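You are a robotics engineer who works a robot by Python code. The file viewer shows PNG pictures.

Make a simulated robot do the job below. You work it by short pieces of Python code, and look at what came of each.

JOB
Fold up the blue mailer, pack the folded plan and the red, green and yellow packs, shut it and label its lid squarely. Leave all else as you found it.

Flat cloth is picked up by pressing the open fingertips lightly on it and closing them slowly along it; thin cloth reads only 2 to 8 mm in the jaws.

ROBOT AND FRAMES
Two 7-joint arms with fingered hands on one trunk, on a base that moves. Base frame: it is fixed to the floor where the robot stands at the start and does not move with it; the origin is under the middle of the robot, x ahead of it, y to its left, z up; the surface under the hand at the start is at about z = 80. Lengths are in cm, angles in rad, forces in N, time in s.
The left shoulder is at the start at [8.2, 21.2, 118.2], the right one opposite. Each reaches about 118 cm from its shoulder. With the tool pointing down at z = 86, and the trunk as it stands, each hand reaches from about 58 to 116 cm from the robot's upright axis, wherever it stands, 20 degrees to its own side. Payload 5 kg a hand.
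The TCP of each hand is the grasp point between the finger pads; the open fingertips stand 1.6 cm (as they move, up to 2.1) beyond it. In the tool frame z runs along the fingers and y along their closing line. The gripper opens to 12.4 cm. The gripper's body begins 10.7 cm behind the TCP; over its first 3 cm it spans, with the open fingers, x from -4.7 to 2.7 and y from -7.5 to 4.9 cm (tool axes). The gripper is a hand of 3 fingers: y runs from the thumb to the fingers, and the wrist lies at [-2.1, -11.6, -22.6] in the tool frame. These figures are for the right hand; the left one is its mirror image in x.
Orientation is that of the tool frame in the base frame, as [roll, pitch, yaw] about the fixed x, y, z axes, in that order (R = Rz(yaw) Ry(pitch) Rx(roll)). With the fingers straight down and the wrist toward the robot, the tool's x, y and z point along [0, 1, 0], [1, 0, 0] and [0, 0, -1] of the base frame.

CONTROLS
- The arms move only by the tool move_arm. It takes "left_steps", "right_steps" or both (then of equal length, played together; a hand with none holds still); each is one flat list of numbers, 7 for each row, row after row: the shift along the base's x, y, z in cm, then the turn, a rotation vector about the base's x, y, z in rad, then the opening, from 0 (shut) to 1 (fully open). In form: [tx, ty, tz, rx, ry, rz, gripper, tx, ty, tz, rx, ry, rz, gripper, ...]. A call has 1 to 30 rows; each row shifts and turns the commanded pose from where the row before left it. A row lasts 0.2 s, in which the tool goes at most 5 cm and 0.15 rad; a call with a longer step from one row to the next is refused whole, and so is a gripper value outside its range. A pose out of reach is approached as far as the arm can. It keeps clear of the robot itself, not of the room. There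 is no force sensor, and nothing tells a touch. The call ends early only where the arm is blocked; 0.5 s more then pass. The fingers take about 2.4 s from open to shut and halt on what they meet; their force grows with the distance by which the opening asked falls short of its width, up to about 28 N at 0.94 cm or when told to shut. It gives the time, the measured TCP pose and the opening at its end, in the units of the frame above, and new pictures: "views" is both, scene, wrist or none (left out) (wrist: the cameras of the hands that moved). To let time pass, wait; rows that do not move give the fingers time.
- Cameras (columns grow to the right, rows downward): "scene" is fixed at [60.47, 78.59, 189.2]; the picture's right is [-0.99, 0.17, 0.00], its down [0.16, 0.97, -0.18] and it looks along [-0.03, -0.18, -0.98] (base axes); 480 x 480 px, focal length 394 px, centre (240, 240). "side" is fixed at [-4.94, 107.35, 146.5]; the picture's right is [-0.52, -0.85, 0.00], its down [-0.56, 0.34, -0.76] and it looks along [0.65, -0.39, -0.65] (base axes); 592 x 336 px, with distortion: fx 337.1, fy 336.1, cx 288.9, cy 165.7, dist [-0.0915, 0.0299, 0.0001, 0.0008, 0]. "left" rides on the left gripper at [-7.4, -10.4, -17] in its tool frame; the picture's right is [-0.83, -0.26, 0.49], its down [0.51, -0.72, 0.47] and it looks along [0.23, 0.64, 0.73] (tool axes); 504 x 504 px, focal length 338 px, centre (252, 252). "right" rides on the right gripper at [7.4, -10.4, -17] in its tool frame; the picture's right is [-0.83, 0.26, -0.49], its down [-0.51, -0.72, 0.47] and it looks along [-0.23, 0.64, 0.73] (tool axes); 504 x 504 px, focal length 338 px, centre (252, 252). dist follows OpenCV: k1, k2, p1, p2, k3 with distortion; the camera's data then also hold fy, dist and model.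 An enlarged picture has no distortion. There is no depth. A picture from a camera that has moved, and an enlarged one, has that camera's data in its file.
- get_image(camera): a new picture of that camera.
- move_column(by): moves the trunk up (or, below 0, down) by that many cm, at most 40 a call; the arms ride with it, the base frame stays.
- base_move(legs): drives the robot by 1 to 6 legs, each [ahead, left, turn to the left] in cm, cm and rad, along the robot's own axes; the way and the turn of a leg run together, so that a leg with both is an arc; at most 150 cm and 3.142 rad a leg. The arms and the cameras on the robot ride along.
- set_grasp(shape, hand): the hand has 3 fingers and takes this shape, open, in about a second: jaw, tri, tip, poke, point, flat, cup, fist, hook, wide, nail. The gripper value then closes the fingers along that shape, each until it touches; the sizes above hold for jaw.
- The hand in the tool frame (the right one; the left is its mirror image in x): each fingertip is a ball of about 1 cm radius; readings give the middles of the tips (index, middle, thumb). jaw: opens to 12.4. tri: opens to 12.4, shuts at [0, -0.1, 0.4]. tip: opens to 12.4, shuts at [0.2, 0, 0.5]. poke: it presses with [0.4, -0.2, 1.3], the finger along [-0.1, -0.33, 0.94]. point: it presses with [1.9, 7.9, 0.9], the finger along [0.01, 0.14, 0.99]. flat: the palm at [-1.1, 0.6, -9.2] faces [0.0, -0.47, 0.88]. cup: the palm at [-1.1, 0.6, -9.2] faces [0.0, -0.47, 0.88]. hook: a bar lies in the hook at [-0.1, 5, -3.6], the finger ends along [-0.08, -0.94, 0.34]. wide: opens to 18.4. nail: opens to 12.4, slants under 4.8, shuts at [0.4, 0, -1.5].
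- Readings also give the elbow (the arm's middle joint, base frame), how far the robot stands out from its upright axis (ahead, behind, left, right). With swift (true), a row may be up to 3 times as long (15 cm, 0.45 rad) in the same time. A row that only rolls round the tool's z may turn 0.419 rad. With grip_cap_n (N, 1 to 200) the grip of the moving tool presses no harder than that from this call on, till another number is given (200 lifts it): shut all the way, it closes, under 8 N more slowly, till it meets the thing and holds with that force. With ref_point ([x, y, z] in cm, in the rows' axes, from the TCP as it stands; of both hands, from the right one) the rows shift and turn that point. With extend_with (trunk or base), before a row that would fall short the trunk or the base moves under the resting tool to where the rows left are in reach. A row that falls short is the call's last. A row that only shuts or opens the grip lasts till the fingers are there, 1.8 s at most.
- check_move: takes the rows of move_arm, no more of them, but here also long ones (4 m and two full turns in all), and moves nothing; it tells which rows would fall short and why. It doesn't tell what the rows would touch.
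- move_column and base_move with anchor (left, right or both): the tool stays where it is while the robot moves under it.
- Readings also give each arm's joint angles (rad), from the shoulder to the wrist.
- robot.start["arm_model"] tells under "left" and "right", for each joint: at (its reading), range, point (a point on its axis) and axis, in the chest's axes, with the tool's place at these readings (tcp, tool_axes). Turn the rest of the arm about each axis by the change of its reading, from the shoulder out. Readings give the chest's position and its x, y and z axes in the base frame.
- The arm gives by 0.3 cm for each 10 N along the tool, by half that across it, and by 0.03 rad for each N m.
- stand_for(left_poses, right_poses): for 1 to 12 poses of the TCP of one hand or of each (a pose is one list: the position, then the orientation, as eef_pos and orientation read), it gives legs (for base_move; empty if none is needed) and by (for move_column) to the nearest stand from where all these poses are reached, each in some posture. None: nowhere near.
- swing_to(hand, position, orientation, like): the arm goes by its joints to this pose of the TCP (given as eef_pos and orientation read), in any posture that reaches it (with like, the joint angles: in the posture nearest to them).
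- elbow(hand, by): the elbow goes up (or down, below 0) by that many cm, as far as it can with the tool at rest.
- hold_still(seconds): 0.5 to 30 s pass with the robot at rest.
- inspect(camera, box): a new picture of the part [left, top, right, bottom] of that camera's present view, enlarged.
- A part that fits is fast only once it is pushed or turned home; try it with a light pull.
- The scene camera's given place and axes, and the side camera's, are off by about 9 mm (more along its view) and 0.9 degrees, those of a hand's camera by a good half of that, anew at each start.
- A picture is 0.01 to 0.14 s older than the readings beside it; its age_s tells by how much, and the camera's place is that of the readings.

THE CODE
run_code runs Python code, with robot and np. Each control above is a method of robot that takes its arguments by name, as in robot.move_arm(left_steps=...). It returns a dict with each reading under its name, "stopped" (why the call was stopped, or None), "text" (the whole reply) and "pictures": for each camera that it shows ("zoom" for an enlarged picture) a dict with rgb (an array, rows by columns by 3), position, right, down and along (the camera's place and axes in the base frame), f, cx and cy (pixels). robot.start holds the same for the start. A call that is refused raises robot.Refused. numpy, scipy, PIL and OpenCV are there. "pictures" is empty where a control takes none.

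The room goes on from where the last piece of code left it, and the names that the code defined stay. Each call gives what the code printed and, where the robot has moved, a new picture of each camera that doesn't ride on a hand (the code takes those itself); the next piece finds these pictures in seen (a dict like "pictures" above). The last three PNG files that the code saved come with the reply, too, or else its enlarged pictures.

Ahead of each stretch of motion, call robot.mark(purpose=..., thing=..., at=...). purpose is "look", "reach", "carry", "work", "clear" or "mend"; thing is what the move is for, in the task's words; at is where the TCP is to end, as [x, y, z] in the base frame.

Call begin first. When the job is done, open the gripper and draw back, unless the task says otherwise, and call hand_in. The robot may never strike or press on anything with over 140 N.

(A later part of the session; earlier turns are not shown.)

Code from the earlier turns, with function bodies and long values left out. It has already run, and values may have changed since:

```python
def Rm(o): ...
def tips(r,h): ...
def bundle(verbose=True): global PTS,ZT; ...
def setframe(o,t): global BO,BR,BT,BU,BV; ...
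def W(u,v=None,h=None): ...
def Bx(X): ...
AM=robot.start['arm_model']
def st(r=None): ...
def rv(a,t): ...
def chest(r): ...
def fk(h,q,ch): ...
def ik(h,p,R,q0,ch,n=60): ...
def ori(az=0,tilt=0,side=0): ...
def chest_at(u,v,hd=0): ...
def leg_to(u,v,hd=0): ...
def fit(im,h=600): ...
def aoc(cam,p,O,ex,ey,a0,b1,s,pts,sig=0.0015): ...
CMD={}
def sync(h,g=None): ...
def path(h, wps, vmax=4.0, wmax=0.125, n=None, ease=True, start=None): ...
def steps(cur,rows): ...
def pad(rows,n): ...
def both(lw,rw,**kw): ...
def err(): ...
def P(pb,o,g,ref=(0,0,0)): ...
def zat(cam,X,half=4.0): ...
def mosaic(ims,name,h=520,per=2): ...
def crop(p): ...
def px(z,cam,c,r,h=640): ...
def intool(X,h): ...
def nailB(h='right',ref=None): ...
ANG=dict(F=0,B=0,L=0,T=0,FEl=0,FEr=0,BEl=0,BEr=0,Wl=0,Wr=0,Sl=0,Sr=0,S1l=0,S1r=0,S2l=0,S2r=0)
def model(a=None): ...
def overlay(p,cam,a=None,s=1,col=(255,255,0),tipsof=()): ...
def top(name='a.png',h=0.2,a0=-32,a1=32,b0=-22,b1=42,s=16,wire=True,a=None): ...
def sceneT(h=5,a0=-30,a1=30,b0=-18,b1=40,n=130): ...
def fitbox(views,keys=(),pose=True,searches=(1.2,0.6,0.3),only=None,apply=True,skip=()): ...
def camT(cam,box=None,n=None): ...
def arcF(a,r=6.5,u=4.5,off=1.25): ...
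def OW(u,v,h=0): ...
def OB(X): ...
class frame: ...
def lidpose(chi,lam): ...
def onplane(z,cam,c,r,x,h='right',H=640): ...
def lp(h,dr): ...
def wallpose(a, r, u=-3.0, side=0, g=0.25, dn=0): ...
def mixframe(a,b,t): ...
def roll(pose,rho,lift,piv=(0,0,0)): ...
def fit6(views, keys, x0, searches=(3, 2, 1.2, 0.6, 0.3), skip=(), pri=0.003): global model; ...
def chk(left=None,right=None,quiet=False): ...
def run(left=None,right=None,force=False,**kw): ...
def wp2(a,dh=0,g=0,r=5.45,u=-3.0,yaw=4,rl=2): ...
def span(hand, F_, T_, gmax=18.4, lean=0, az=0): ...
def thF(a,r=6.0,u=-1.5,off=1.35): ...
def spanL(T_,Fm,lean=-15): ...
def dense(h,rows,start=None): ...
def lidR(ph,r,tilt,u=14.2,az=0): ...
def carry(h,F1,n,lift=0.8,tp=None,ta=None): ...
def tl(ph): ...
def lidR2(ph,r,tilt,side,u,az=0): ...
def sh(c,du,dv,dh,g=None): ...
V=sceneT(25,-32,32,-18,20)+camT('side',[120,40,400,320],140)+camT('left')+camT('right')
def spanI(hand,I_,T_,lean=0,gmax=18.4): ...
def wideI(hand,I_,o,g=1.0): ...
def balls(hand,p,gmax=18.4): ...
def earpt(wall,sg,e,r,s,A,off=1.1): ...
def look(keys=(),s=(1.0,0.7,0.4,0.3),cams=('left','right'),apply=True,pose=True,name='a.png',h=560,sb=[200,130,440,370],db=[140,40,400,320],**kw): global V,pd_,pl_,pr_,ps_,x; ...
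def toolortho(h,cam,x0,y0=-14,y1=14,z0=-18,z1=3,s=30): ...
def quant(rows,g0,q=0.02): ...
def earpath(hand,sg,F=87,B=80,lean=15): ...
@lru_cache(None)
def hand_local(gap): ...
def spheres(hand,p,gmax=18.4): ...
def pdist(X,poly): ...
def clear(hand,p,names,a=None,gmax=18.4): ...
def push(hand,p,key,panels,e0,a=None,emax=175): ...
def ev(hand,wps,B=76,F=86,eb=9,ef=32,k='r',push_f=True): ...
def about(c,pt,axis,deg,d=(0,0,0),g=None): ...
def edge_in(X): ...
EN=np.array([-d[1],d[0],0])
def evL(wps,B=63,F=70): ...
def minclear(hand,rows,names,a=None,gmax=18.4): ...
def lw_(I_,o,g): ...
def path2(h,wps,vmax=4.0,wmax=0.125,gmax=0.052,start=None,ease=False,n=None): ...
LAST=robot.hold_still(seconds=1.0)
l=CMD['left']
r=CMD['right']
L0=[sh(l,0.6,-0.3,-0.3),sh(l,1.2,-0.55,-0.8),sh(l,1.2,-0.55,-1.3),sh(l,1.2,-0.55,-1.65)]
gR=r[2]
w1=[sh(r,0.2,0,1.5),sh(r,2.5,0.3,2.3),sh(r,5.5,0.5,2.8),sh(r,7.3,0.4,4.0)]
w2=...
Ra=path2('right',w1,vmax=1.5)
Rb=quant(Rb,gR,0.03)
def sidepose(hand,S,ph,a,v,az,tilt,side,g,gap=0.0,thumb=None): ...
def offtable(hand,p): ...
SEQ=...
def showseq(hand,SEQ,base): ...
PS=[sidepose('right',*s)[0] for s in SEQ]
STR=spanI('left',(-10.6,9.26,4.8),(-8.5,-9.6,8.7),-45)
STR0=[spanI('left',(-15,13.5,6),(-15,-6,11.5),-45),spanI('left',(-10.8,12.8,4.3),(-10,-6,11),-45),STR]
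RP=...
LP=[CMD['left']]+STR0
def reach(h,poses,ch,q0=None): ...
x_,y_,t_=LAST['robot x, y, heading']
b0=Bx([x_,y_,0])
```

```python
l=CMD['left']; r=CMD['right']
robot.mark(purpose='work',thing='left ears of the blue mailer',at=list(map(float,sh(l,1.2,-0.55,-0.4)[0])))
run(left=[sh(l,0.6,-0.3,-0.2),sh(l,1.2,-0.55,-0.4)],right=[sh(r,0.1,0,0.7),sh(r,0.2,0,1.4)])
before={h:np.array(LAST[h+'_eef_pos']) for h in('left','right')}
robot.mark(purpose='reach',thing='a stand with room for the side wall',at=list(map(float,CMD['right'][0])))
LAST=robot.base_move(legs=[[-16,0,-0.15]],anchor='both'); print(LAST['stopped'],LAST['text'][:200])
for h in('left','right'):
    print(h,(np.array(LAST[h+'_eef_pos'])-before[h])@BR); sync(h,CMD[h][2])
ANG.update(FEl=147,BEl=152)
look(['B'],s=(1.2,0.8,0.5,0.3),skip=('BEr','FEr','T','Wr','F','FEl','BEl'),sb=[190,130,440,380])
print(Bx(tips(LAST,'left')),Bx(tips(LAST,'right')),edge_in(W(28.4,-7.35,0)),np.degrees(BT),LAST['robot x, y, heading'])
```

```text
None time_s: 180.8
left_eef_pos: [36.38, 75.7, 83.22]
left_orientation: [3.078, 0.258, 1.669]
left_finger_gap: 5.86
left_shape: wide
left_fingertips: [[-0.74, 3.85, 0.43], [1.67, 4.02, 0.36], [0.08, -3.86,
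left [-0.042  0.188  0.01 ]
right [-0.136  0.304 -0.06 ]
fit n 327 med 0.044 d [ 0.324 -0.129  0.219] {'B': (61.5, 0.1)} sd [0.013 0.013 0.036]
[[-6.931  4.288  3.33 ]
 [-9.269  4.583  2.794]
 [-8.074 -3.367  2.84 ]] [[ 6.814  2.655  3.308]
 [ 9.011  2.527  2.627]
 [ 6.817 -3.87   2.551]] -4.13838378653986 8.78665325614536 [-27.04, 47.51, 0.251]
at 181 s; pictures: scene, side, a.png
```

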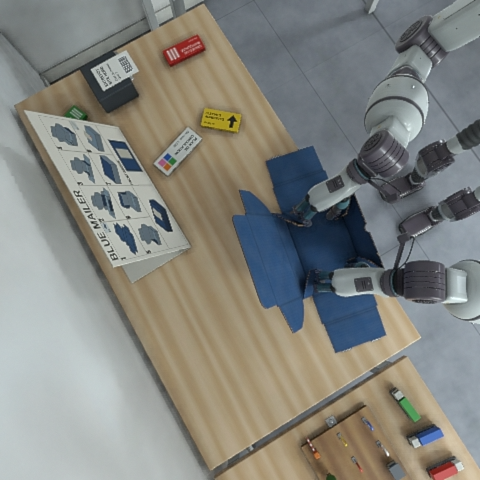

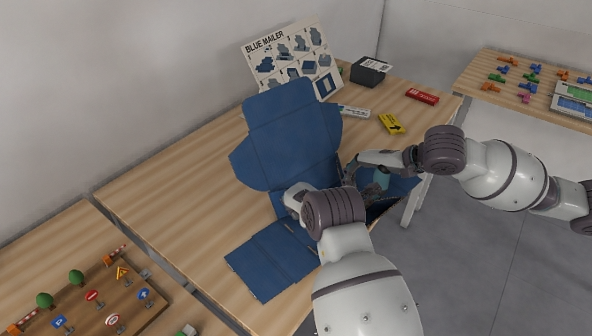

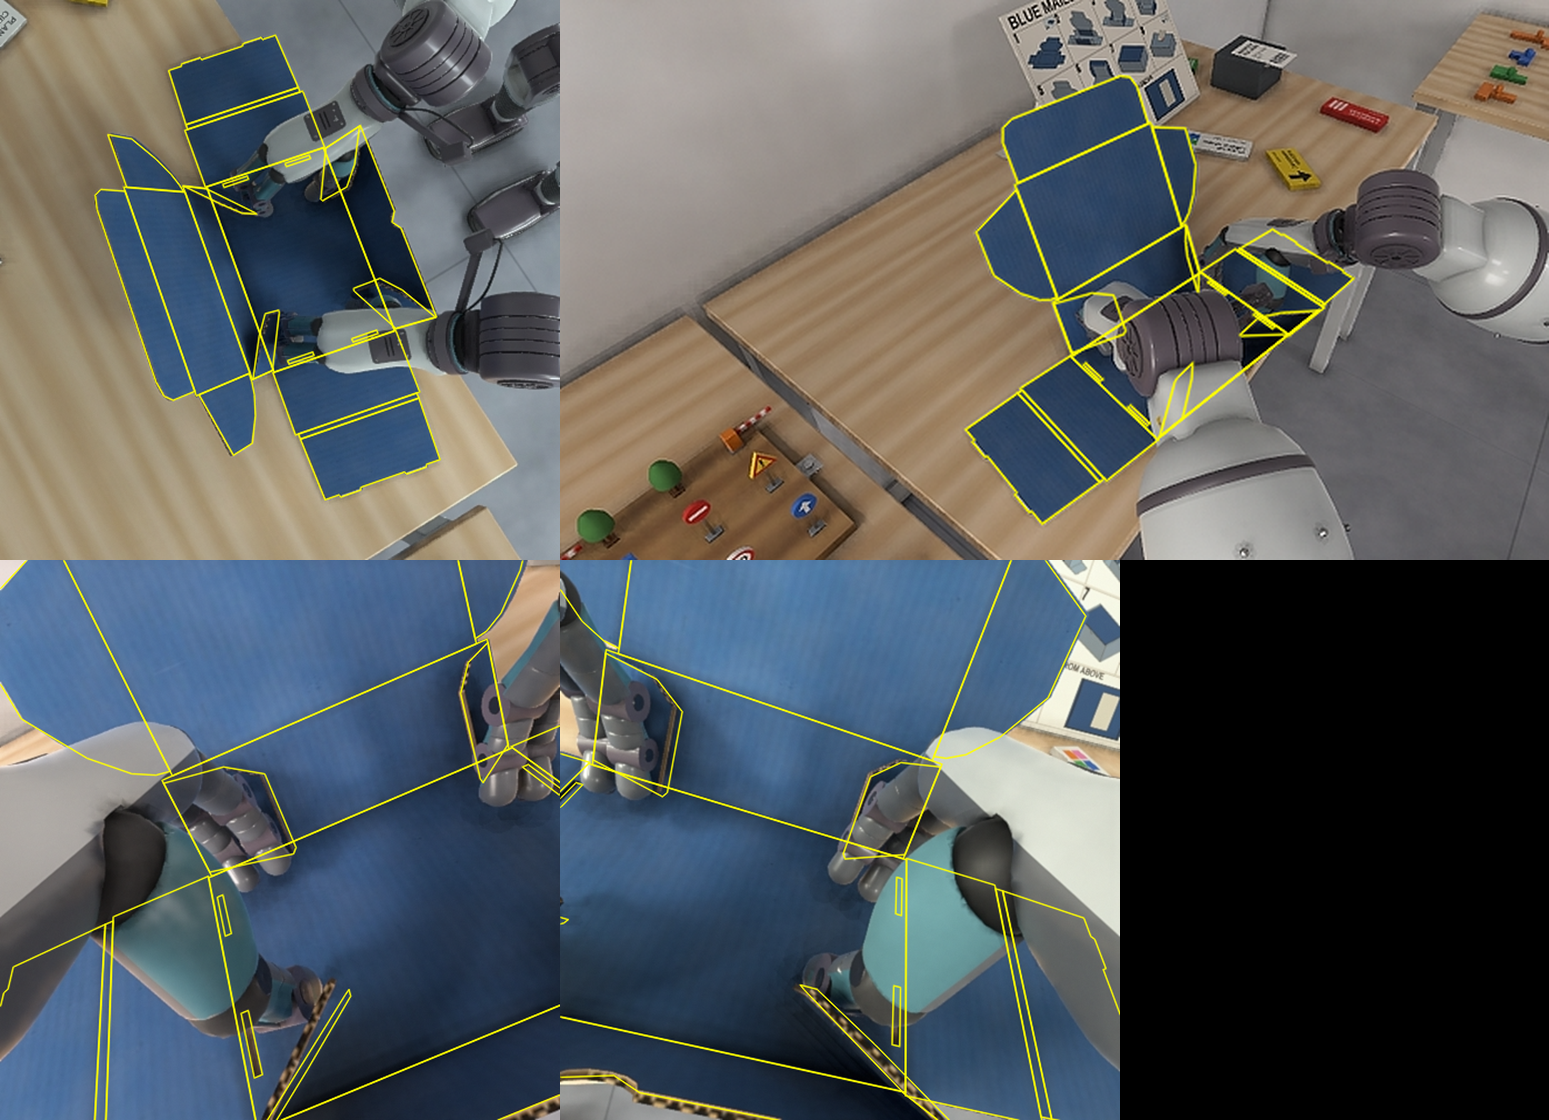

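```python
l=CMD['left']; r=CMD['right']; gR=r[2]
L0=[sh(l,0.2,-0.4,-0.4),sh(l,0.3,-0.7,-0.9),sh(l,0.3,-0.7,-1.3),sh(l,0.3,-0.7,-1.45)]
w1=[sh(r,2.5,0.3,0.9),sh(r,5.5,0.5,1.4),sh(r,7.6,0.4,2.6)]
w2=[sh(r,7.6,-0.5,6.8),P((11,-7.5,12.5),(0,10,18),gR),wallpose(74,11.5,5.5,20,gR),wallpose(72,8.5,4.5,20,gR),wallpose(72,5.5,4.5,20,gR)]
Ra=path2('right',w1,vmax=1.4); Rb=path2('right',w2,start=w1[-1],vmax=3.0,ease=True)
robot.mark(purpose='reach',thing='front wall of the blue mailer',at=list(map(float,w2[-1][0])))
run(left=L0,right=[r]*2+Ra+Rb); err()
ANG.update(FEr=88,BEr=80,F=68,BEl=146)
look(['B','FEr','BEr'],s=(1.2,0.8,0.5,0.3),skip=('T','Wr','F','FEl','BEl'),sb=[190,130,440,380])
print(Bx(tips(LAST,'left')),Bx(tips(LAST,'right')),edge_in(W(28.4,-7.35,0)),np.degrees(BT))
```

```text
l meas-cmd B [-0.109  0.104  0.41 ] rot [-0.393 -0.093 -0.103]
r meas-cmd B [-0.048 -0.019 -0.081] rot [ 0.039 -0.013 -0.022]
fit n 413 med 0.048 d [-0.008 -0.026  0.012] {'B': (57.6, 0.1), 'FEr': (100.1, 0.7), 'BEr': (78.2, 0.5)} sd [0.012 0.011 0.03 ]
[[-6.724  3.718  2.266]
 [-9.061  4.013  1.723]
 [-7.851 -3.929  1.794]] [[  3.572  -6.387   6.09 ]
 [  5.706  -6.129   5.392]
 [  4.292 -12.694   3.883]] -4.156173065485919 8.798822036093217
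at 185 s; pictures: scene, side, a.png
```

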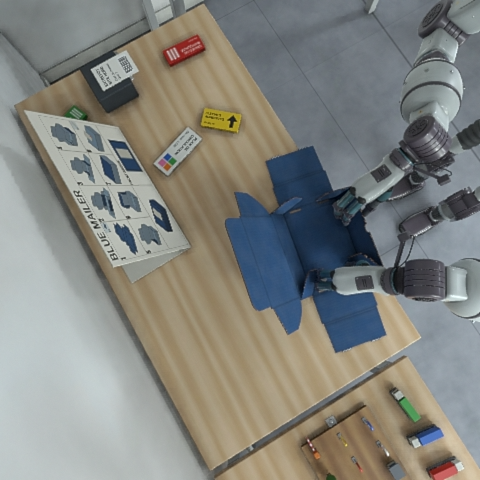

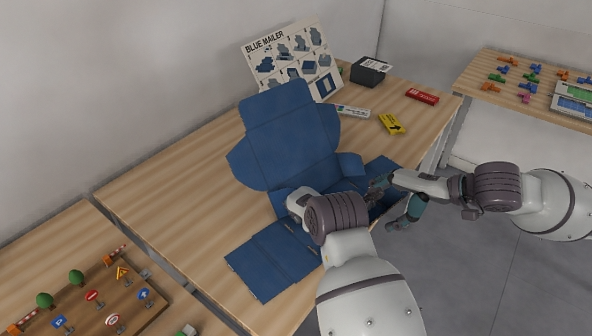

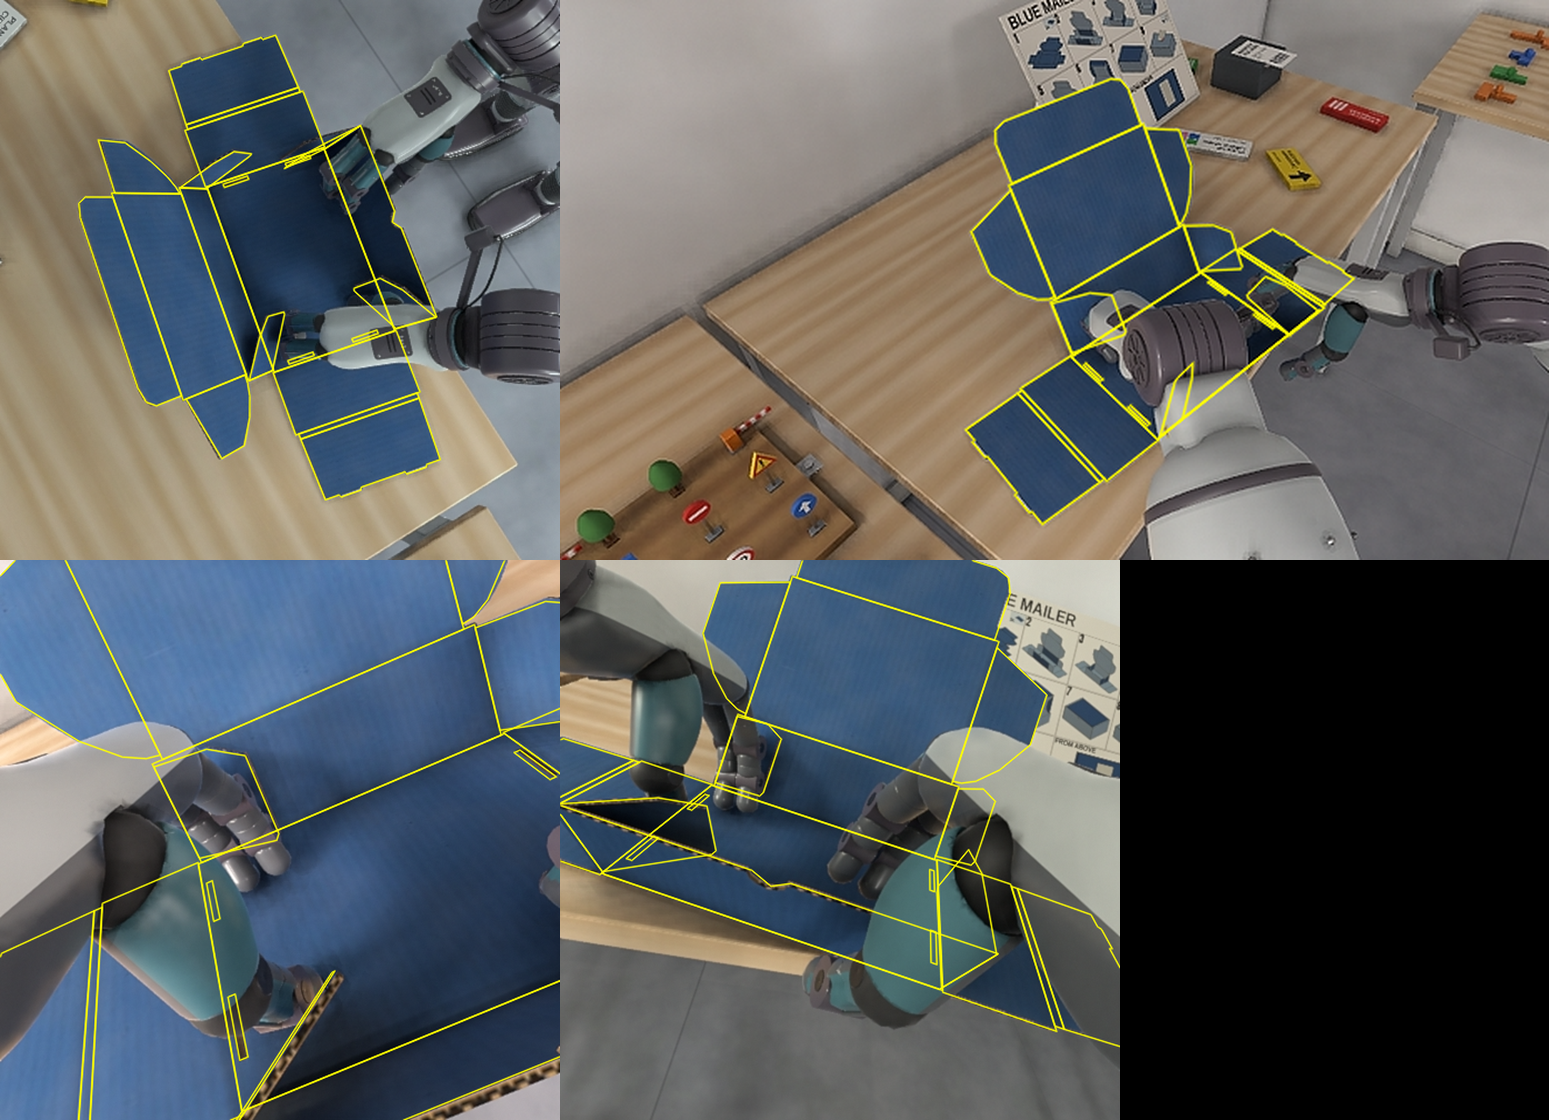

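```python
l=CMD['left']; gL=l[2]
STR0=[spanI('left',(-17,9,5.5),(-18.5,-5.5,8.0),-32),spanI('left',(-15.5,14.2,4.8),(-16,-5.0,11.0),-45)]
STR1=[spanI('left',(-10.9,13.9,4.2),(-10.8,-5.3,11),-45),spanI('left',(-10.6,11.5,4.4),(-9.8,-7.8,10.5),-45),spanI('left',(-10.5,9.3,4.6),(-8.8,-10.0,10.0),-45)]
w1=[sh(l,-0.2,0,1.3),sh(l,-2.5,0.1,2.0),sh(l,-5.5,0.2,2.4),sh(l,-8.3,0.3,2.8)]
La=path2('left',w1,vmax=1.4); Lb=path2('left',STR0,start=w1[-1],vmax=3,gmax=0.05)
print(len(La),len(Lb),minclear('left',Lb,['FEl','BEl','F','B','Wl','L','table'],dict(F=88,FEl=88,BEl=82,B=56)))
B_=56
for p in path2('left',STR1,start=STR0[-1],vmax=1.2):
    B_,c=push('left',p,'B',['B'],B_,dict(BEl=80),100); print(balls('left',p)[[0,2]].round(1).tolist(),round(p[2],2),B_,c,{n:v[:2] for n,v in clear('left',p,['FEl','BEl','F','Wl','L','table'],dict(F=88,FEl=85,BEl=80,B=B_)).items()})
```

```text
7 14 {'FEl': (3.33, 'tdist', 0), 'BEl': (1.59, 'idist', 0), 'F': (4.81, 'tdist', 13), 'B': (3.21, 'idist', 12), 'Wl': (1.71, 'imid', 13), 'L': (3.9, 'idist', 13), 'table': (2.15, 'mdist', 13)}
[[-14.2, 14.2, 4.7], [-14.5, -5.0, 11.0]] 0.99 56 (2.36, 'idist', [-12.0, 12.0, 6.2]) {'FEl': (2.97, 'tdist'), 'BEl': (2.36, 'idist'), 'F': (3.98, 'tdist'), 'Wl': (0.7, 'iprox'), 'L': (2.92, 'idist'), 'table': (2.02, 'mdist')}
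[[-13.0, 14.2, 4.5], [-13.2, -5.0, 11.0]] 0.99 56 (1.79, 'idist', [-12.0, 11.9, 6.1]) {'FEl': (2.41, 'tdist'), 'BEl': (1.79, 'idist'), 'F': (3.44, 'tdist'), 'Wl': (-0.12, 'iprox'), 'L': (2.2, 'idist'), 'table': (1.89, 'mdist')}
[[-12.0, 14.1, 4.4], [-12.2, -5.1, 11.0]] 0.99 56 (1.57, 'idist', [-12.0, 12.0, 6.2]) {'FEl': (2.26, 'tdist'), 'BEl': (1.57, 'idist'), 'F': (3.21, 'tdist'), 'Wl': (-0.67, 'iprox'), 'L': (1.82, 'idist'), 'table': (1.76, 'mdist')}
[[-11.3, 14.0, 4.3], [-11.3, -5.2, 11.0]] 0.99 56 (1.29, 'imid', [-12.0, 12.3, 6.6]) {'FEl': (2.41, 'tdist'), 'BEl': (1.38, 'imid'), 'F': (3.15, 'tdist'), 'Wl': (-1.04, 'iprox'), 'L': (1.58, 'imid'), 'table': (1.65, 'mdist')}
[[-10.8, 13.8, 4.2], [-10.6, -5.4, 10.9]] 0.99 56 (0.89, 'imid', [-12.0, 12.3, 6.6]) {'FEl': (2.46, 'tprox'), 'BEl': (1.0, 'imid'), 'F': (2.98, 'tdist'), 'Wl': (-0.99, 'iprox'), 'L': (1.13, 'imid'), 'table': (1.59, 'mdist')}
[[-10.7, 12.7, 4.3], [-10.2, -6.5, 10.7]] 0.99 58 (0.06, 'imid', [-12.0, 12.0, 6.7]) {'FEl': (2.31, 'tprox'), 'BEl': (0.14, 'imid'), 'F': (2.15, 'tdist'), 'Wl': (-1.11, 'iprox'), 'L': (0.55, 'imid'), 'table': (1.66, 'mdist')}
[[-10.6, 11.5, 4.4], [-9.8, -7.8, 10.5]] 0.99 67 (0.0, 'imid', [-12.0, 10.8, 7.0]) {'FEl': (2.17, 'tprox'), 'BEl': (0.0, 'imid'), 'F': (1.52, 'tdist'), 'Wl': (-0.71, 'iprox'), 'L': (0.61, 'imid'), 'table': (1.75, 'mdist')}
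[[-10.5, 10.4, 4.5], [-9.3, -8.9, 10.2]] 0.98 77 (0.03, 'mdist', [-12.0, 8.6, 3.1]) {'FEl': (2.09, 'tprox'), 'BEl': (0.03, 'mdist'), 'F': (1.31, 'tdist'), 'Wl': (-0.59, 'iprox'), 'L': (0.76, 'imid'), 'table': (1.84, 'mdist')}
[[-10.5, 9.3, 4.6], [-8.8, -10.0, 10.0]] 0.98 99 (-0.0, 'mdist', [-12.0, 7.5, 2.8]) {'FEl': (2.05, 'tprox'), 'BEl': (-0.0, 'mdist'), 'F': (1.2, 'tdist'), 'Wl': (-1.07, 'iprox'), 'L': (1.81, 'iprox'), 'table': (1.92, 'mdist')}
at 185 s; pictures: none, as the robot has not moved
```

```python
def strad(ui,vi,hi,ut,ht,lean,D=20.4):
    vt=vi-np.sqrt(D**2-(ut-ui)**2-(ht-hi)**2); return spanI('left',(ui,vi,hi),(ut,vt,ht),lean)
res=[]
for lean in(-55,-65,-75):
  for hi in(3.8,4.5,5.2):
    for ui in(-11.3,-10.7):
      for ut in(-11,-9.5,-8):
        wing=9;tab=9
        for vi in(13.5,11.5,9.6):
            p=strad(ui,vi,hi,ut,9.5,lean); B_,c=push('left',p,'B',['B'],56,{},100); cl=clear('left',p,['Wl','table'],dict(B=B_)); wing=min(wing,cl['Wl'][0]); tab=min(tab,cl['table'][0])
        res.append((wing,tab,lean,hi,ui,ut,B_,c[1],c[2]))
for r_ in sorted(res,key=lambda r:-min(r[0],r[1]))[:24]: print(r_)
```

```text
(1.03, 1.21, -75, 4.5, -11.3, -11, 93, 'mdist', [-11.9, 7.8, 2.2])
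(1.0, 1.21, -75, 4.5, -11.3, -9.5, 95, 'mdist', [-11.8, 7.7, 2.1])
(0.99, 1.21, -75, 4.5, -11.3, -8, 96, 'mdist', [-11.8, 7.7, 2.1])
(0.79, 1.21, -75, 4.5, -10.7, -11, 93, 'mdist', [-11.3, 7.8, 2.2])
(0.76, 1.21, -75, 4.5, -10.7, -9.5, 94, 'mdist', [-11.3, 7.7, 2.2])
(0.75, 1.21, -75, 4.5, -10.7, -8, 95, 'mdist', [-11.2, 7.7, 2.1])
(1.03, 0.67, -65, 3.8, -11.3, -11, 95, 'mdist', [-12.0, 7.7, 1.6])
(1.0, 0.67, -65, 3.8, -11.3, -9.5, 98, 'mdist', [-12.0, 7.7, 1.5])
(0.98, 0.67, -65, 3.8, -11.3, -8, 100, 'mdist', [-12.0, 7.7, 1.5])
(0.67, 0.67, -65, 3.8, -10.7, -11, 95, 'mdist', [-11.7, 7.7, 1.6])
(0.68, 0.67, -65, 3.8, -10.7, -9.5, 98, 'mdist', [-11.7, 7.7, 1.5])
(0.68, 0.67, -65, 3.8, -10.7, -8, 100, 'mdist', [-11.6, 7.7, 1.5])
(1.65, 0.54, -75, 3.8, -11.3, -11, 98, 'mdist', [-11.9, 7.7, 1.4])
(1.63, 0.54, -75, 3.8, -11.3, -9.5, 100, 'mdist', [-11.8, 7.7, 1.4])
(1.61, 0.54, -75, 3.8, -11.3, -8, 100, 'mdist', [-11.8, 7.7, 1.4])
(1.4, 0.54, -75, 3.8, -10.7, -11, 97, 'mdist', [-11.3, 7.7, 1.4])
(1.39, 0.54, -75, 3.8, -10.7, -9.5, 99, 'mdist', [-11.3, 7.7, 1.4])
(1.37, 0.54, -75, 3.8, -10.7, -8, 100, 'mdist', [-11.2, 7.7, 1.4])
(0.46, 1.35, -65, 4.5, -11.3, -11, 91, 'mdist', [-12.0, 7.8, 2.3])
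(0.42, 1.35, -65, 4.5, -11.3, -9.5, 94, 'mdist', [-12.0, 7.7, 2.3])
(0.42, 1.89, -75, 5.2, -11.3, -11, 91, 'mdist', [-11.9, 7.8, 2.9])
(0.41, 1.35, -65, 4.5, -11.3, -8, 96, 'mdist', [-12.0, 7.7, 2.3])
(0.38, 1.89, -75, 5.2, -11.3, -9.5, 92, 'mdist', [-11.9, 7.8, 2.9])
(0.35, 1.89, -75, 5.2, -11.3, -8, 93, 'mdist', [-11.8, 7.7, 2.8])
at 185 s; pictures: none, as the robot has not moved
```

```python
l=CMD['left']
robot.mark(purpose='work',thing='hold the front wall upright',at=list(map(float,wallpose(88,5.5,4.5,20,0)[0])))
run(right=[wallpose(71,5.5,4.5,20,0)])
Ra=[wallpose(a_,5.5,4.5,20,0) for a_ in(71,71,74,78,82,86,88)]
c=Ra[-1]; nb=EN@BR
Rb=[about(c,(0,-8,0),(0,0,1),-2*s,(-0.9*nb[0]*s,-0.9*nb[1]*s,z)) for s,z in((0,0),(0,0),(0.1,0.1),(0.4,0.1),(0.8,0.1),(1,0.1),(1,-0.3))]
STR0=[spanI('left',(-17.5,8.5,5.8),(-19,-5.5,8.0),-42),strad(-16,14.0,5.1,-16,9.6,-72)]
Lb=path2('left',STR0,start=w1[-1],vmax=3,gmax=0.05)
print(minclear('left',Lb,['FEl','BEl','F','B','Wl','L','table'],dict(F=88,FEl=88,BEl=82,B=55)))
run(left=La+Lb,right=Ra+Rb); err()
c=about((BO,BR,0),(0,-8,0),(0,0,1),-2,(-0.9*nb[0],-0.9*nb[1],0)); setframe(c[0],BT-np.radians(2)); BO[2]=79.9
ANG.update(FEr=85,BEr=76,F=86,BEl=82,FEl=85,B=56)
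look(['B','BEr','BEl'],s=(1.5,1.0,0.7,0.4,0.3),skip=('T','Wr','F','FEl','FEr'),sb=[190,130,440,380])
print(Bx(tips(LAST,'left')),Bx(tips(LAST,'right')),edge_in(W(28.4,-7.35,0)),np.degrees(BT))
```

```text
{'FEl': (3.2, 'tdist', 13), 'BEl': (1.74, 'idist', 0), 'F': (3.73, 'tdist', 13), 'B': (3.4, 'idist', 13), 'Wl': (2.32, 'idist', 12), 'L': (4.1, 'idist', 13), 'table': (1.83, 'mdist', 13)}
l meas-cmd B [-0.06   0.099 -0.015] rot [-0.227  0.071  0.118]
r meas-cmd B [-0.092  0.051 -0.057] rot [ 0.13  -0.108  0.115]
fit n 441 med 0.072 d [-0.813 -0.102  1.017] {'B': (49.1, 0.1), 'BEr': (77.1, 0.4), 'BEl': (87.6, 0.4)} sd [0.016 0.01  0.038]
[[-15.649  14.326   5.183]
 [-16.331  13.788   2.835]
 [-15.328  -4.749   9.35 ]] [[ 3.989 -7.561  5.11 ]
 [ 6.44  -7.438  4.272]
 [ 4.863 -9.186  4.831]] -5.470623378730437 7.815702136710815
at 192 s; pictures: scene, side, a.png
```

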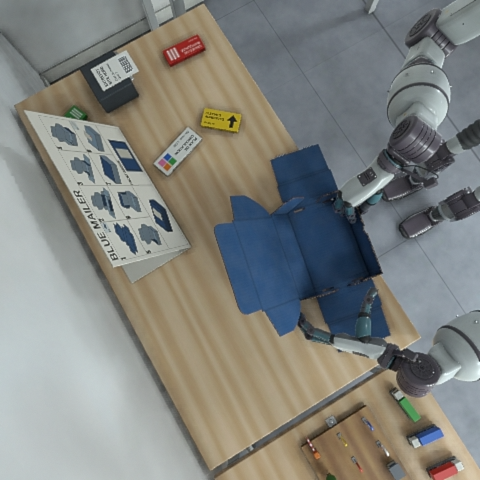

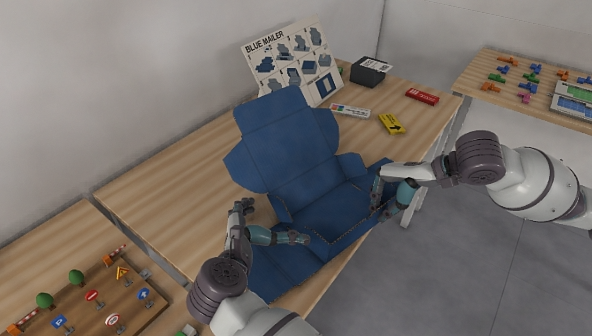

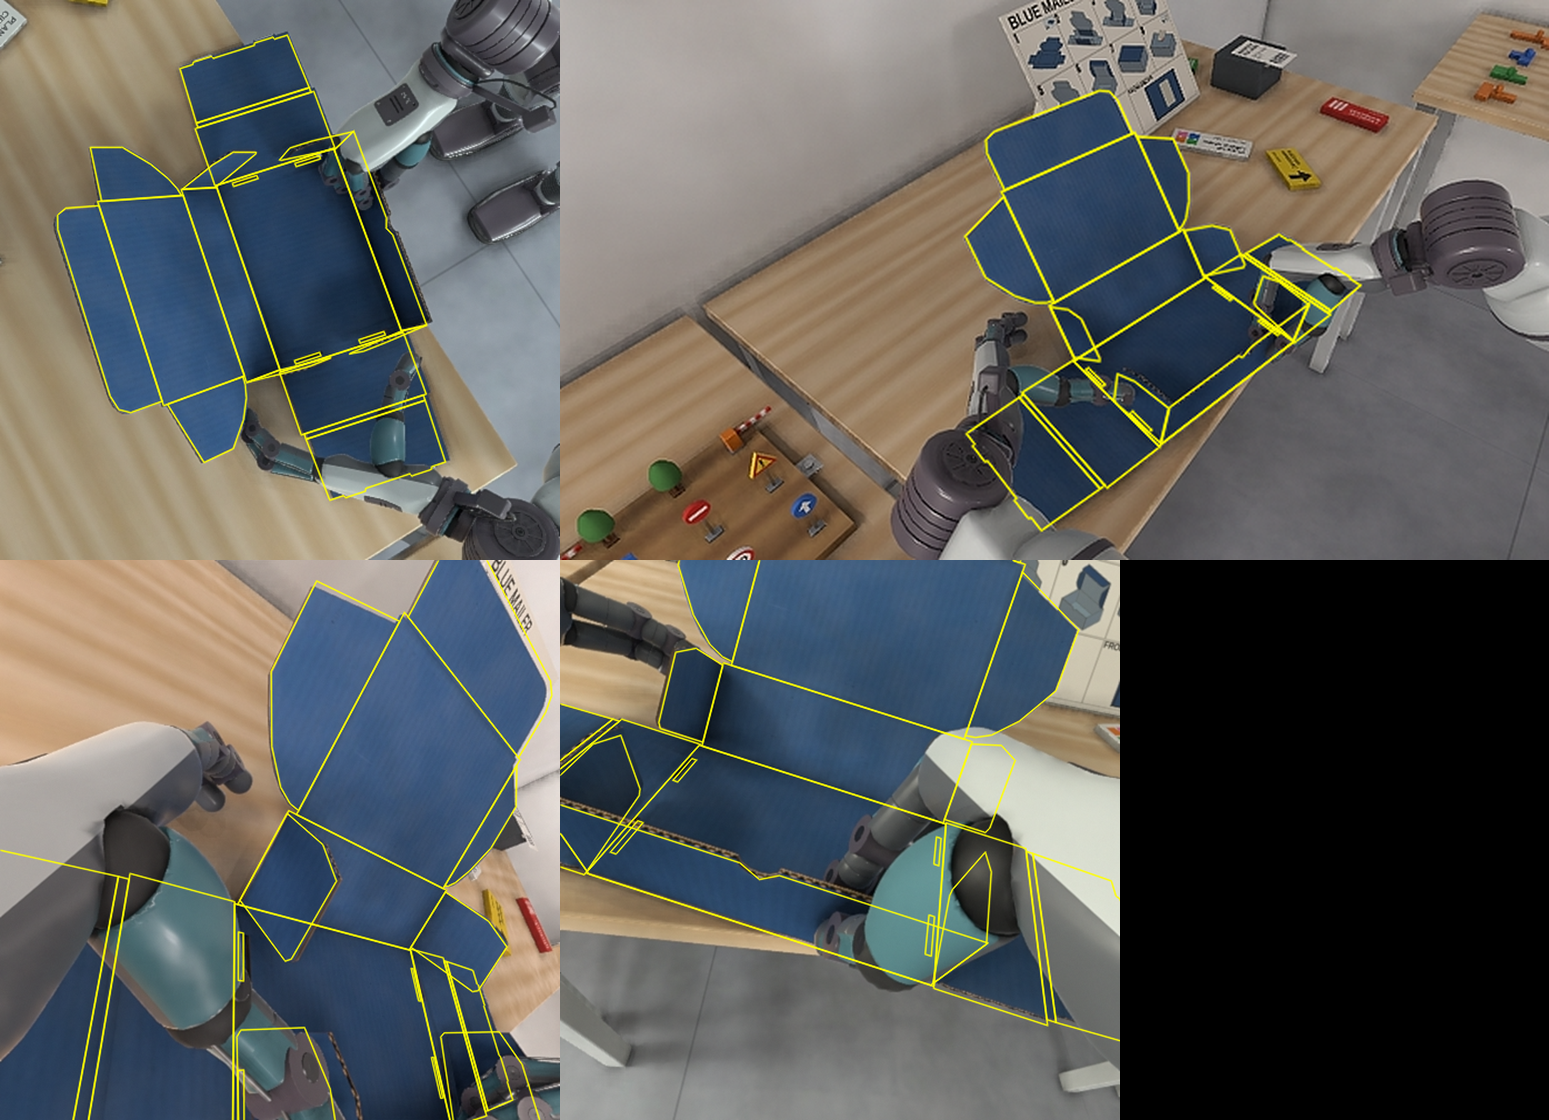

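```python
STR1=[strad(-13.5,14.8,4.5,-14,9.7,-74),strad(-11.2,14.0,4.4,-11.5,9.7,-74),strad(-10.8,12.0,4.6,-10.3,9.7,-73),strad(-10.8,10.6,5.0,-9.7,9.7,-72),strad(-10.8,9.7,5.1,-9.5,9.6,-72)]
La=path2('left',STR1,vmax=1.1)
B_=46
for p in La:
    B_,c=push('left',p,'B',['B','L'],B_,{},100); print(balls('left',p).round(1).tolist(),round(p[2],2),B_,c,{n:v[:2] for n,v in clear('left',p,['FEl','BEl','F','Wl','table'],dict(F=86,FEl=90,BEl=86,B=B_)).items()})
```

```text
[[-14.7, 14.8, 4.8], [-15.4, 14.2, 2.5], [-14.8, -5.0, 9.6]] 1.0 46 (2.1, 'idist', [-12.0, 13.3, 5.7]) {'FEl': (2.21, 'tdist'), 'BEl': (2.13, 'idist'), 'F': (3.61, 'tdist'), 'Wl': (1.15, 'idist'), 'table': (1.51, 'mdist')}
[[-13.5, 14.8, 4.5], [-14.2, 14.1, 2.2], [-14.0, -4.9, 9.7]] 1.0 46 (1.31, 'idist', [-12.0, 13.3, 5.7]) {'FEl': (1.68, 'tdist'), 'BEl': (1.34, 'idist'), 'F': (3.3, 'tdist'), 'Wl': (1.04, 'idist'), 'table': (1.24, 'mdist')}
[[-12.5, 14.6, 4.5], [-13.2, 13.9, 2.2], [-13.0, -5.1, 9.7]] 1.0 46 (0.73, 'idist', [-12.0, 13.3, 5.7]) {'FEl': (1.07, 'tdist'), 'BEl': (0.73, 'idist'), 'F': (2.75, 'tdist'), 'Wl': (0.75, 'imid'), 'table': (1.18, 'mdist')}
[[-11.6, 14.2, 4.4], [-12.3, 13.5, 2.2], [-11.9, -5.5, 9.7]] 1.0 46 (0.4, 'idist', [-12.0, 13.2, 5.6]) {'FEl': (0.78, 'tdist'), 'BEl': (0.4, 'idist'), 'F': (2.35, 'tdist'), 'Wl': (0.28, 'imid'), 'table': (1.15, 'mdist')}
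[[-11.0, 13.7, 4.4], [-11.7, 13.1, 2.2], [-11.2, -6.0, 9.7]] 1.0 46 (0.01, 'idist', [-11.9, 13.1, 5.5]) {'FEl': (0.59, 'tprox'), 'BEl': (0.01, 'idist'), 'F': (1.94, 'tdist'), 'Wl': (0.07, 'imid'), 'table': (1.17, 'mdist')}
[[-10.9, 12.7, 4.5], [-11.5, 12.0, 2.3], [-10.6, -7.0, 9.7]] 1.0 53 (0.03, 'idist', [-12.0, 12.0, 5.6]) {'FEl': (0.54, 'tprox'), 'BEl': (0.03, 'idist'), 'F': (1.19, 'tdist'), 'Wl': (0.53, 'imid'), 'table': (1.26, 'mdist')}
[[-10.8, 11.7, 4.7], [-11.5, 11.0, 2.4], [-10.1, -8.1, 9.7]] 1.0 62 (0.06, 'idist', [-11.7, 10.8, 5.5]) {'FEl': (0.59, 'tprox'), 'BEl': (0.06, 'idist'), 'F': (0.74, 'tdist'), 'Wl': (0.97, 'imid'), 'table': (1.42, 'mdist')}
[[-10.8, 10.7, 5.0], [-11.5, 10.0, 2.7], [-9.7, -9.1, 9.7]] 1.0 72 (0.03, 'idist', [-10.8, 9.6, 5.3]) {'FEl': (0.68, 'tprox'), 'BEl': (0.07, 'idist'), 'F': (0.62, 'tdist'), 'Wl': (1.17, 'imid'), 'table': (1.72, 'mdist')}
[[-10.8, 9.7, 5.1], [-11.5, 9.1, 2.8], [-9.5, -10.2, 9.6]] 1.0 90 (0.02, 'mdist', [-11.5, 7.9, 2.8]) {'FEl': (0.61, 'tprox'), 'BEl': (0.06, 'mdist'), 'F': (0.39, 'tprox'), 'Wl': (1.38, 'iprox'), 'table': (1.83, 'mdist')}
at 192 s; pictures: none, as the robot has not moved
```

```python
STR1=[strad(-13.5,15.0,4.4,-14,10.0,-74),strad(-11.2,14.5,4.3,-11.5,10.0,-74),strad(-10.8,12.3,4.5,-10.3,10.0,-73),strad(-10.8,10.8,4.9,-9.7,9.9,-72),strad(-10.8,9.85,5.1,-9.5,9.7,-72)]
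La=[(p,R,1.0) for p,R,g in path2('left',STR1,vmax=1.1)]; r=CMD['right']
robot.mark(purpose='work',thing='hold the back wall upright',at=list(map(float,STR1[-1][0])))
run(left=La,right=[sh(r,0,0,-0.25),sh(r,0,0,-0.5)]); err()
ANG.update(B=86,F=88,FEl=90)
look(['B','BEr','BEl'],s=(1.5,1.0,0.7,0.4,0.3),skip=('T','Wr','F','FEl','FEr'),sb=[190,130,440,380])
print(Bx(tips(LAST,'left')),Bx(tips(LAST,'right')),edge_in(W(28.4,-7.35,0)),np.degrees(BT))
```

```text
l meas-cmd B [ 0.056  0.001 -0.056] rot [0.195 0.131 0.186]
r meas-cmd B [-0.055  0.034 -0.047] rot [ 0.131 -0.106  0.058]
fit n 333 med 0.051 d [ 0.06  -0.277  0.708] {'B': (78.9, 0.1), 'BEr': (76.6, 0.8), 'BEl': (88.0, 0.9)} sd [0.016 0.011 0.036]
[[-10.822  10.321   5.154]
 [-11.514   9.578   2.857]
 [ -9.653  -9.554   9.643]] [[ 3.878 -7.347  4.62 ]
 [ 6.331 -7.257  3.782]
 [ 4.73  -8.983  4.341]] -5.431450423293386 8.523404531955999
at 194 s; pictures: scene, side, a.png
```

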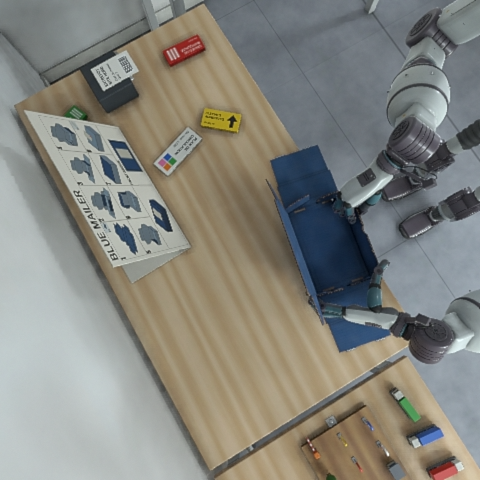

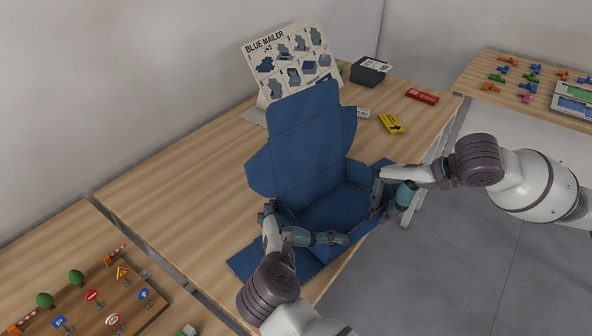

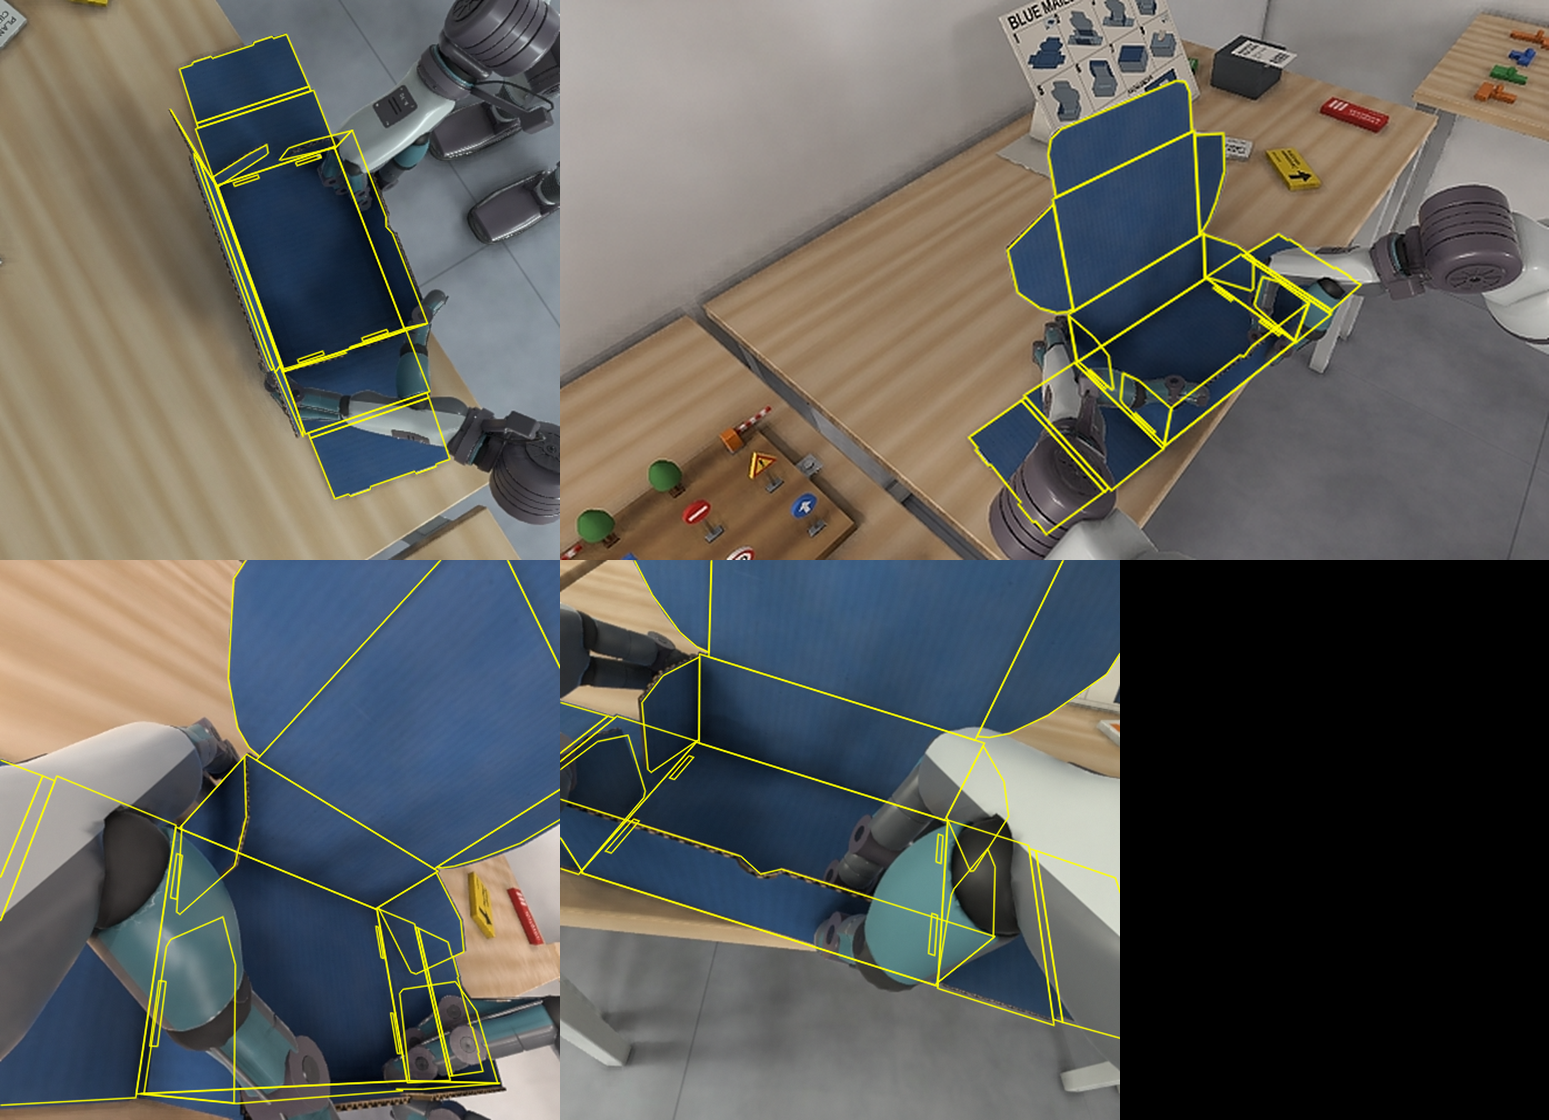

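```python
print(edge_in(W(4.5,-7.9,0)),edge_in(W(-9.5,-7.9,0)))
```

```text
-0.9183114122476383 2.04026786475276
at 194 s; pictures: none, as the robot has not moved
```

```python
sv_=(BO.copy(),BT)
res,M=fit6(V,['dh','roll','pitch','B'],dict(dh=0.1,roll=0,pitch=0,B=79),searches=(0.6,0.4,0.3),skip=('T','Wr','F','FEl','FEr','BEr','BEl'))
setframe(*sv_); BO[2]=79.9
z1=zat('right',W(-4,-8,2),12); z2=zat('left',W(-9,-8,7),7); z3=zat('scene',W(11,0,4),11); z4=zat('side',W(-9,-6,6),9)
mosaic([overlay(z,c) for z,c in((z1,'right'),(z2,'left'),(z3,'scene'),(z4,'side'))],'a.png',640,2)
```

```text
fit n 305 med 0.057 d [ 0.006 -0.021  0.024] {'dh': (0.1, 0.0), 'roll': (0.1, 0.1), 'pitch': (0.1, 0.2), 'B': (78.9, 0.2)} sd [0.016 0.015 0.04 ]
at 194 s; pictures: a.png
```

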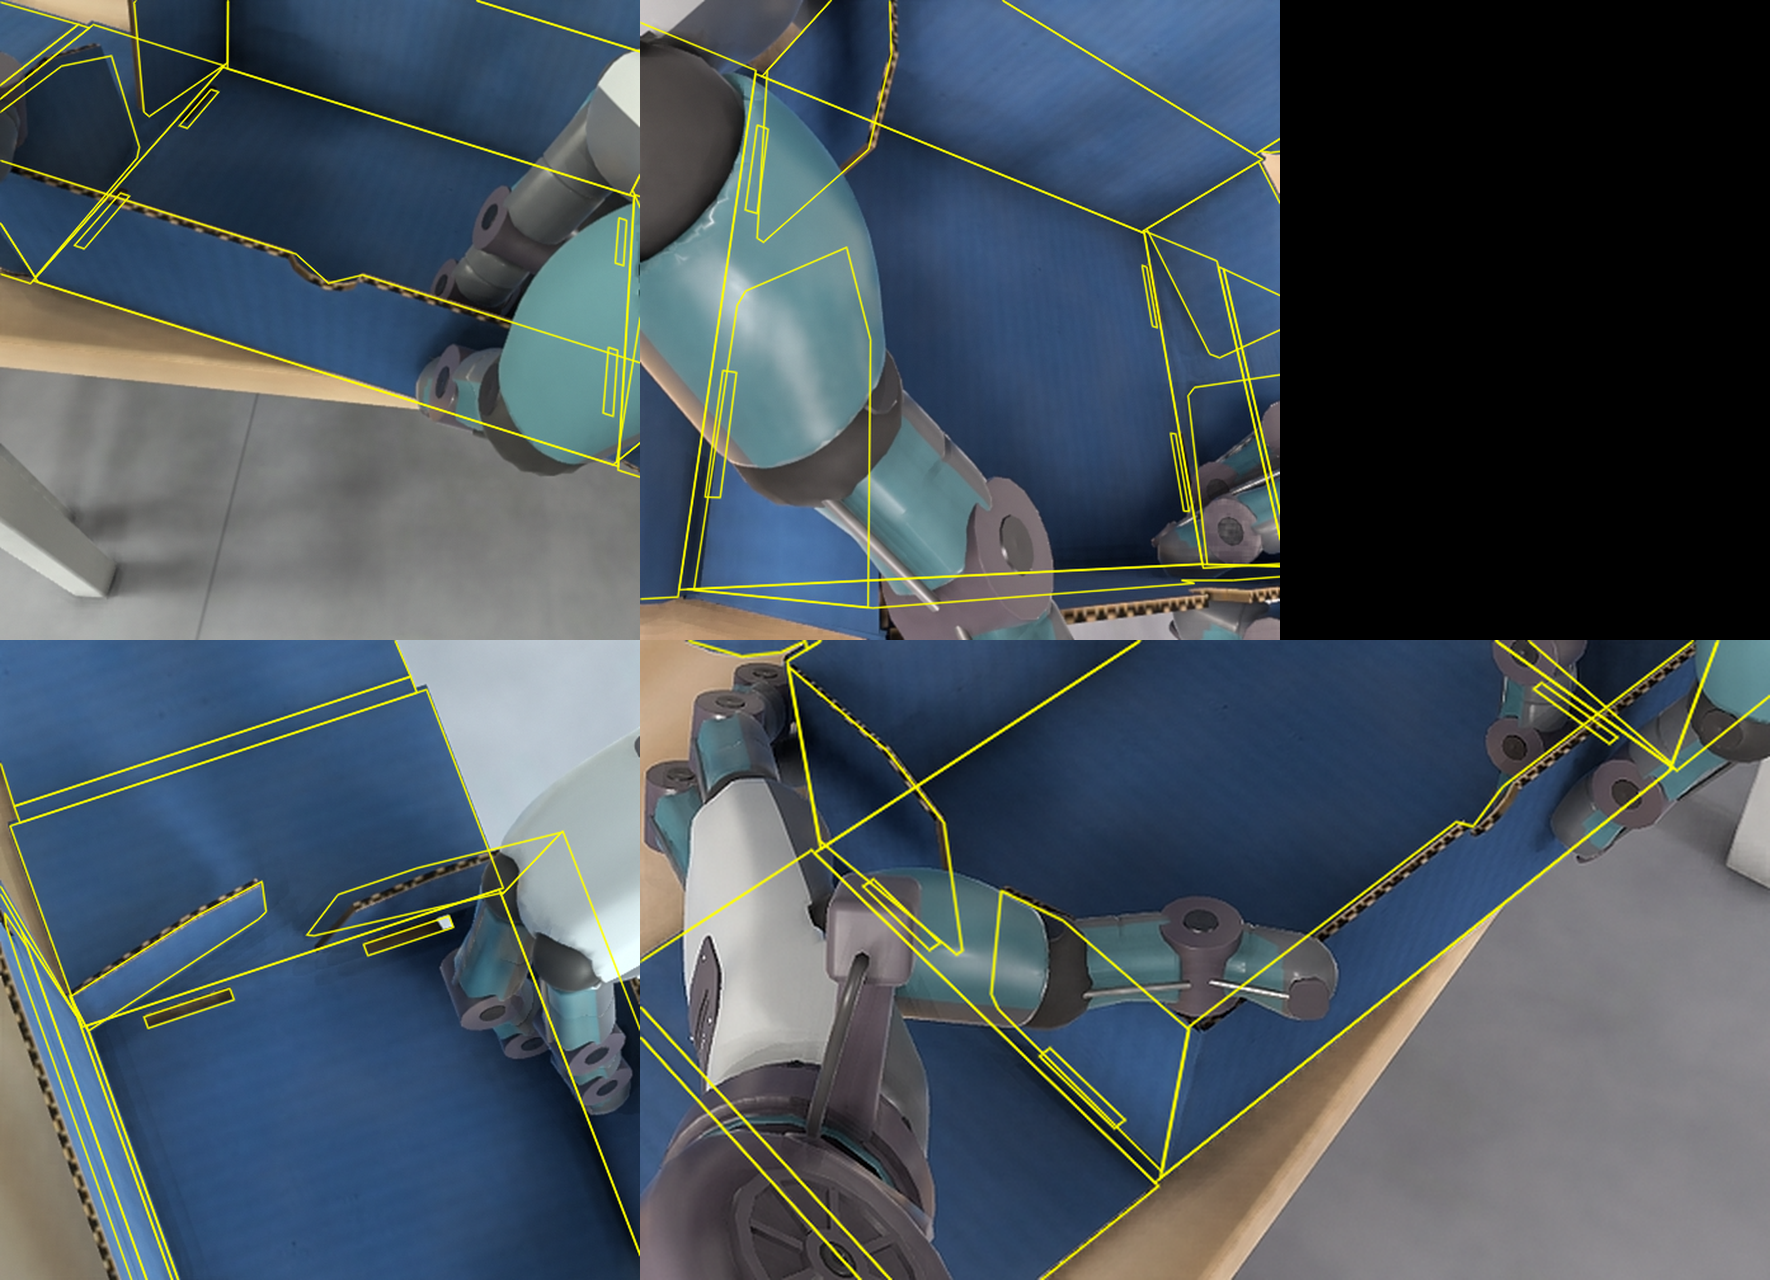

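```python
ANG.update(F=86,FEr=88,FEl=88)
l=CMD['left']; a1=sh(l,0,-0.7,0)
for dz in(0,-0.3,-0.6,-0.9):
    p=sh(a1,0,0,dz); print(dz,push('left',p,'B',['B'],70,{},100),clear('left',p,['F','FEl','table']))
```

```text
0 (92, (0.02, 'mdist', [-11.5, 7.8, 2.8])) {'F': (0.48, 'tprox', [-11.2, -8.4, 7.9]), 'FEl': (0.69, 'tprox', [-12.1, -7.7, 7.7]), 'table': (1.84, 'mdist', [-11.5, 8.9, 2.9])}
-0.3 (92, (0.01, 'mdist', [-11.5, 7.8, 2.5])) {'F': (0.18, 'tprox', [-11.2, -8.4, 7.9]), 'FEl': (0.39, 'tprox', [-12.1, -7.7, 7.7]), 'table': (1.54, 'mdist', [-11.5, 8.9, 2.6])}
-0.6 (92, (-0.0, 'mdist', [-11.5, 7.8, 2.2])) {'F': (-0.12, 'tprox', [-11.2, -8.4, 7.9]), 'FEl': (0.1, 'tprox', [-12.1, -7.7, 7.7]), 'table': (1.24, 'mdist', [-11.5, 8.9, 2.3])}
-0.9 (93, (0.02, 'mdist', [-11.5, 7.8, 1.9])) {'F': (-0.41, 'tprox', [-11.2, -8.4, 7.9]), 'FEl': (-0.2, 'tprox', [-12.1, -7.7, 7.7]), 'table': (0.94, 'mdist', [-11.5, 8.9, 2.0])}
at 194 s; pictures: none, as the robot has not moved
```

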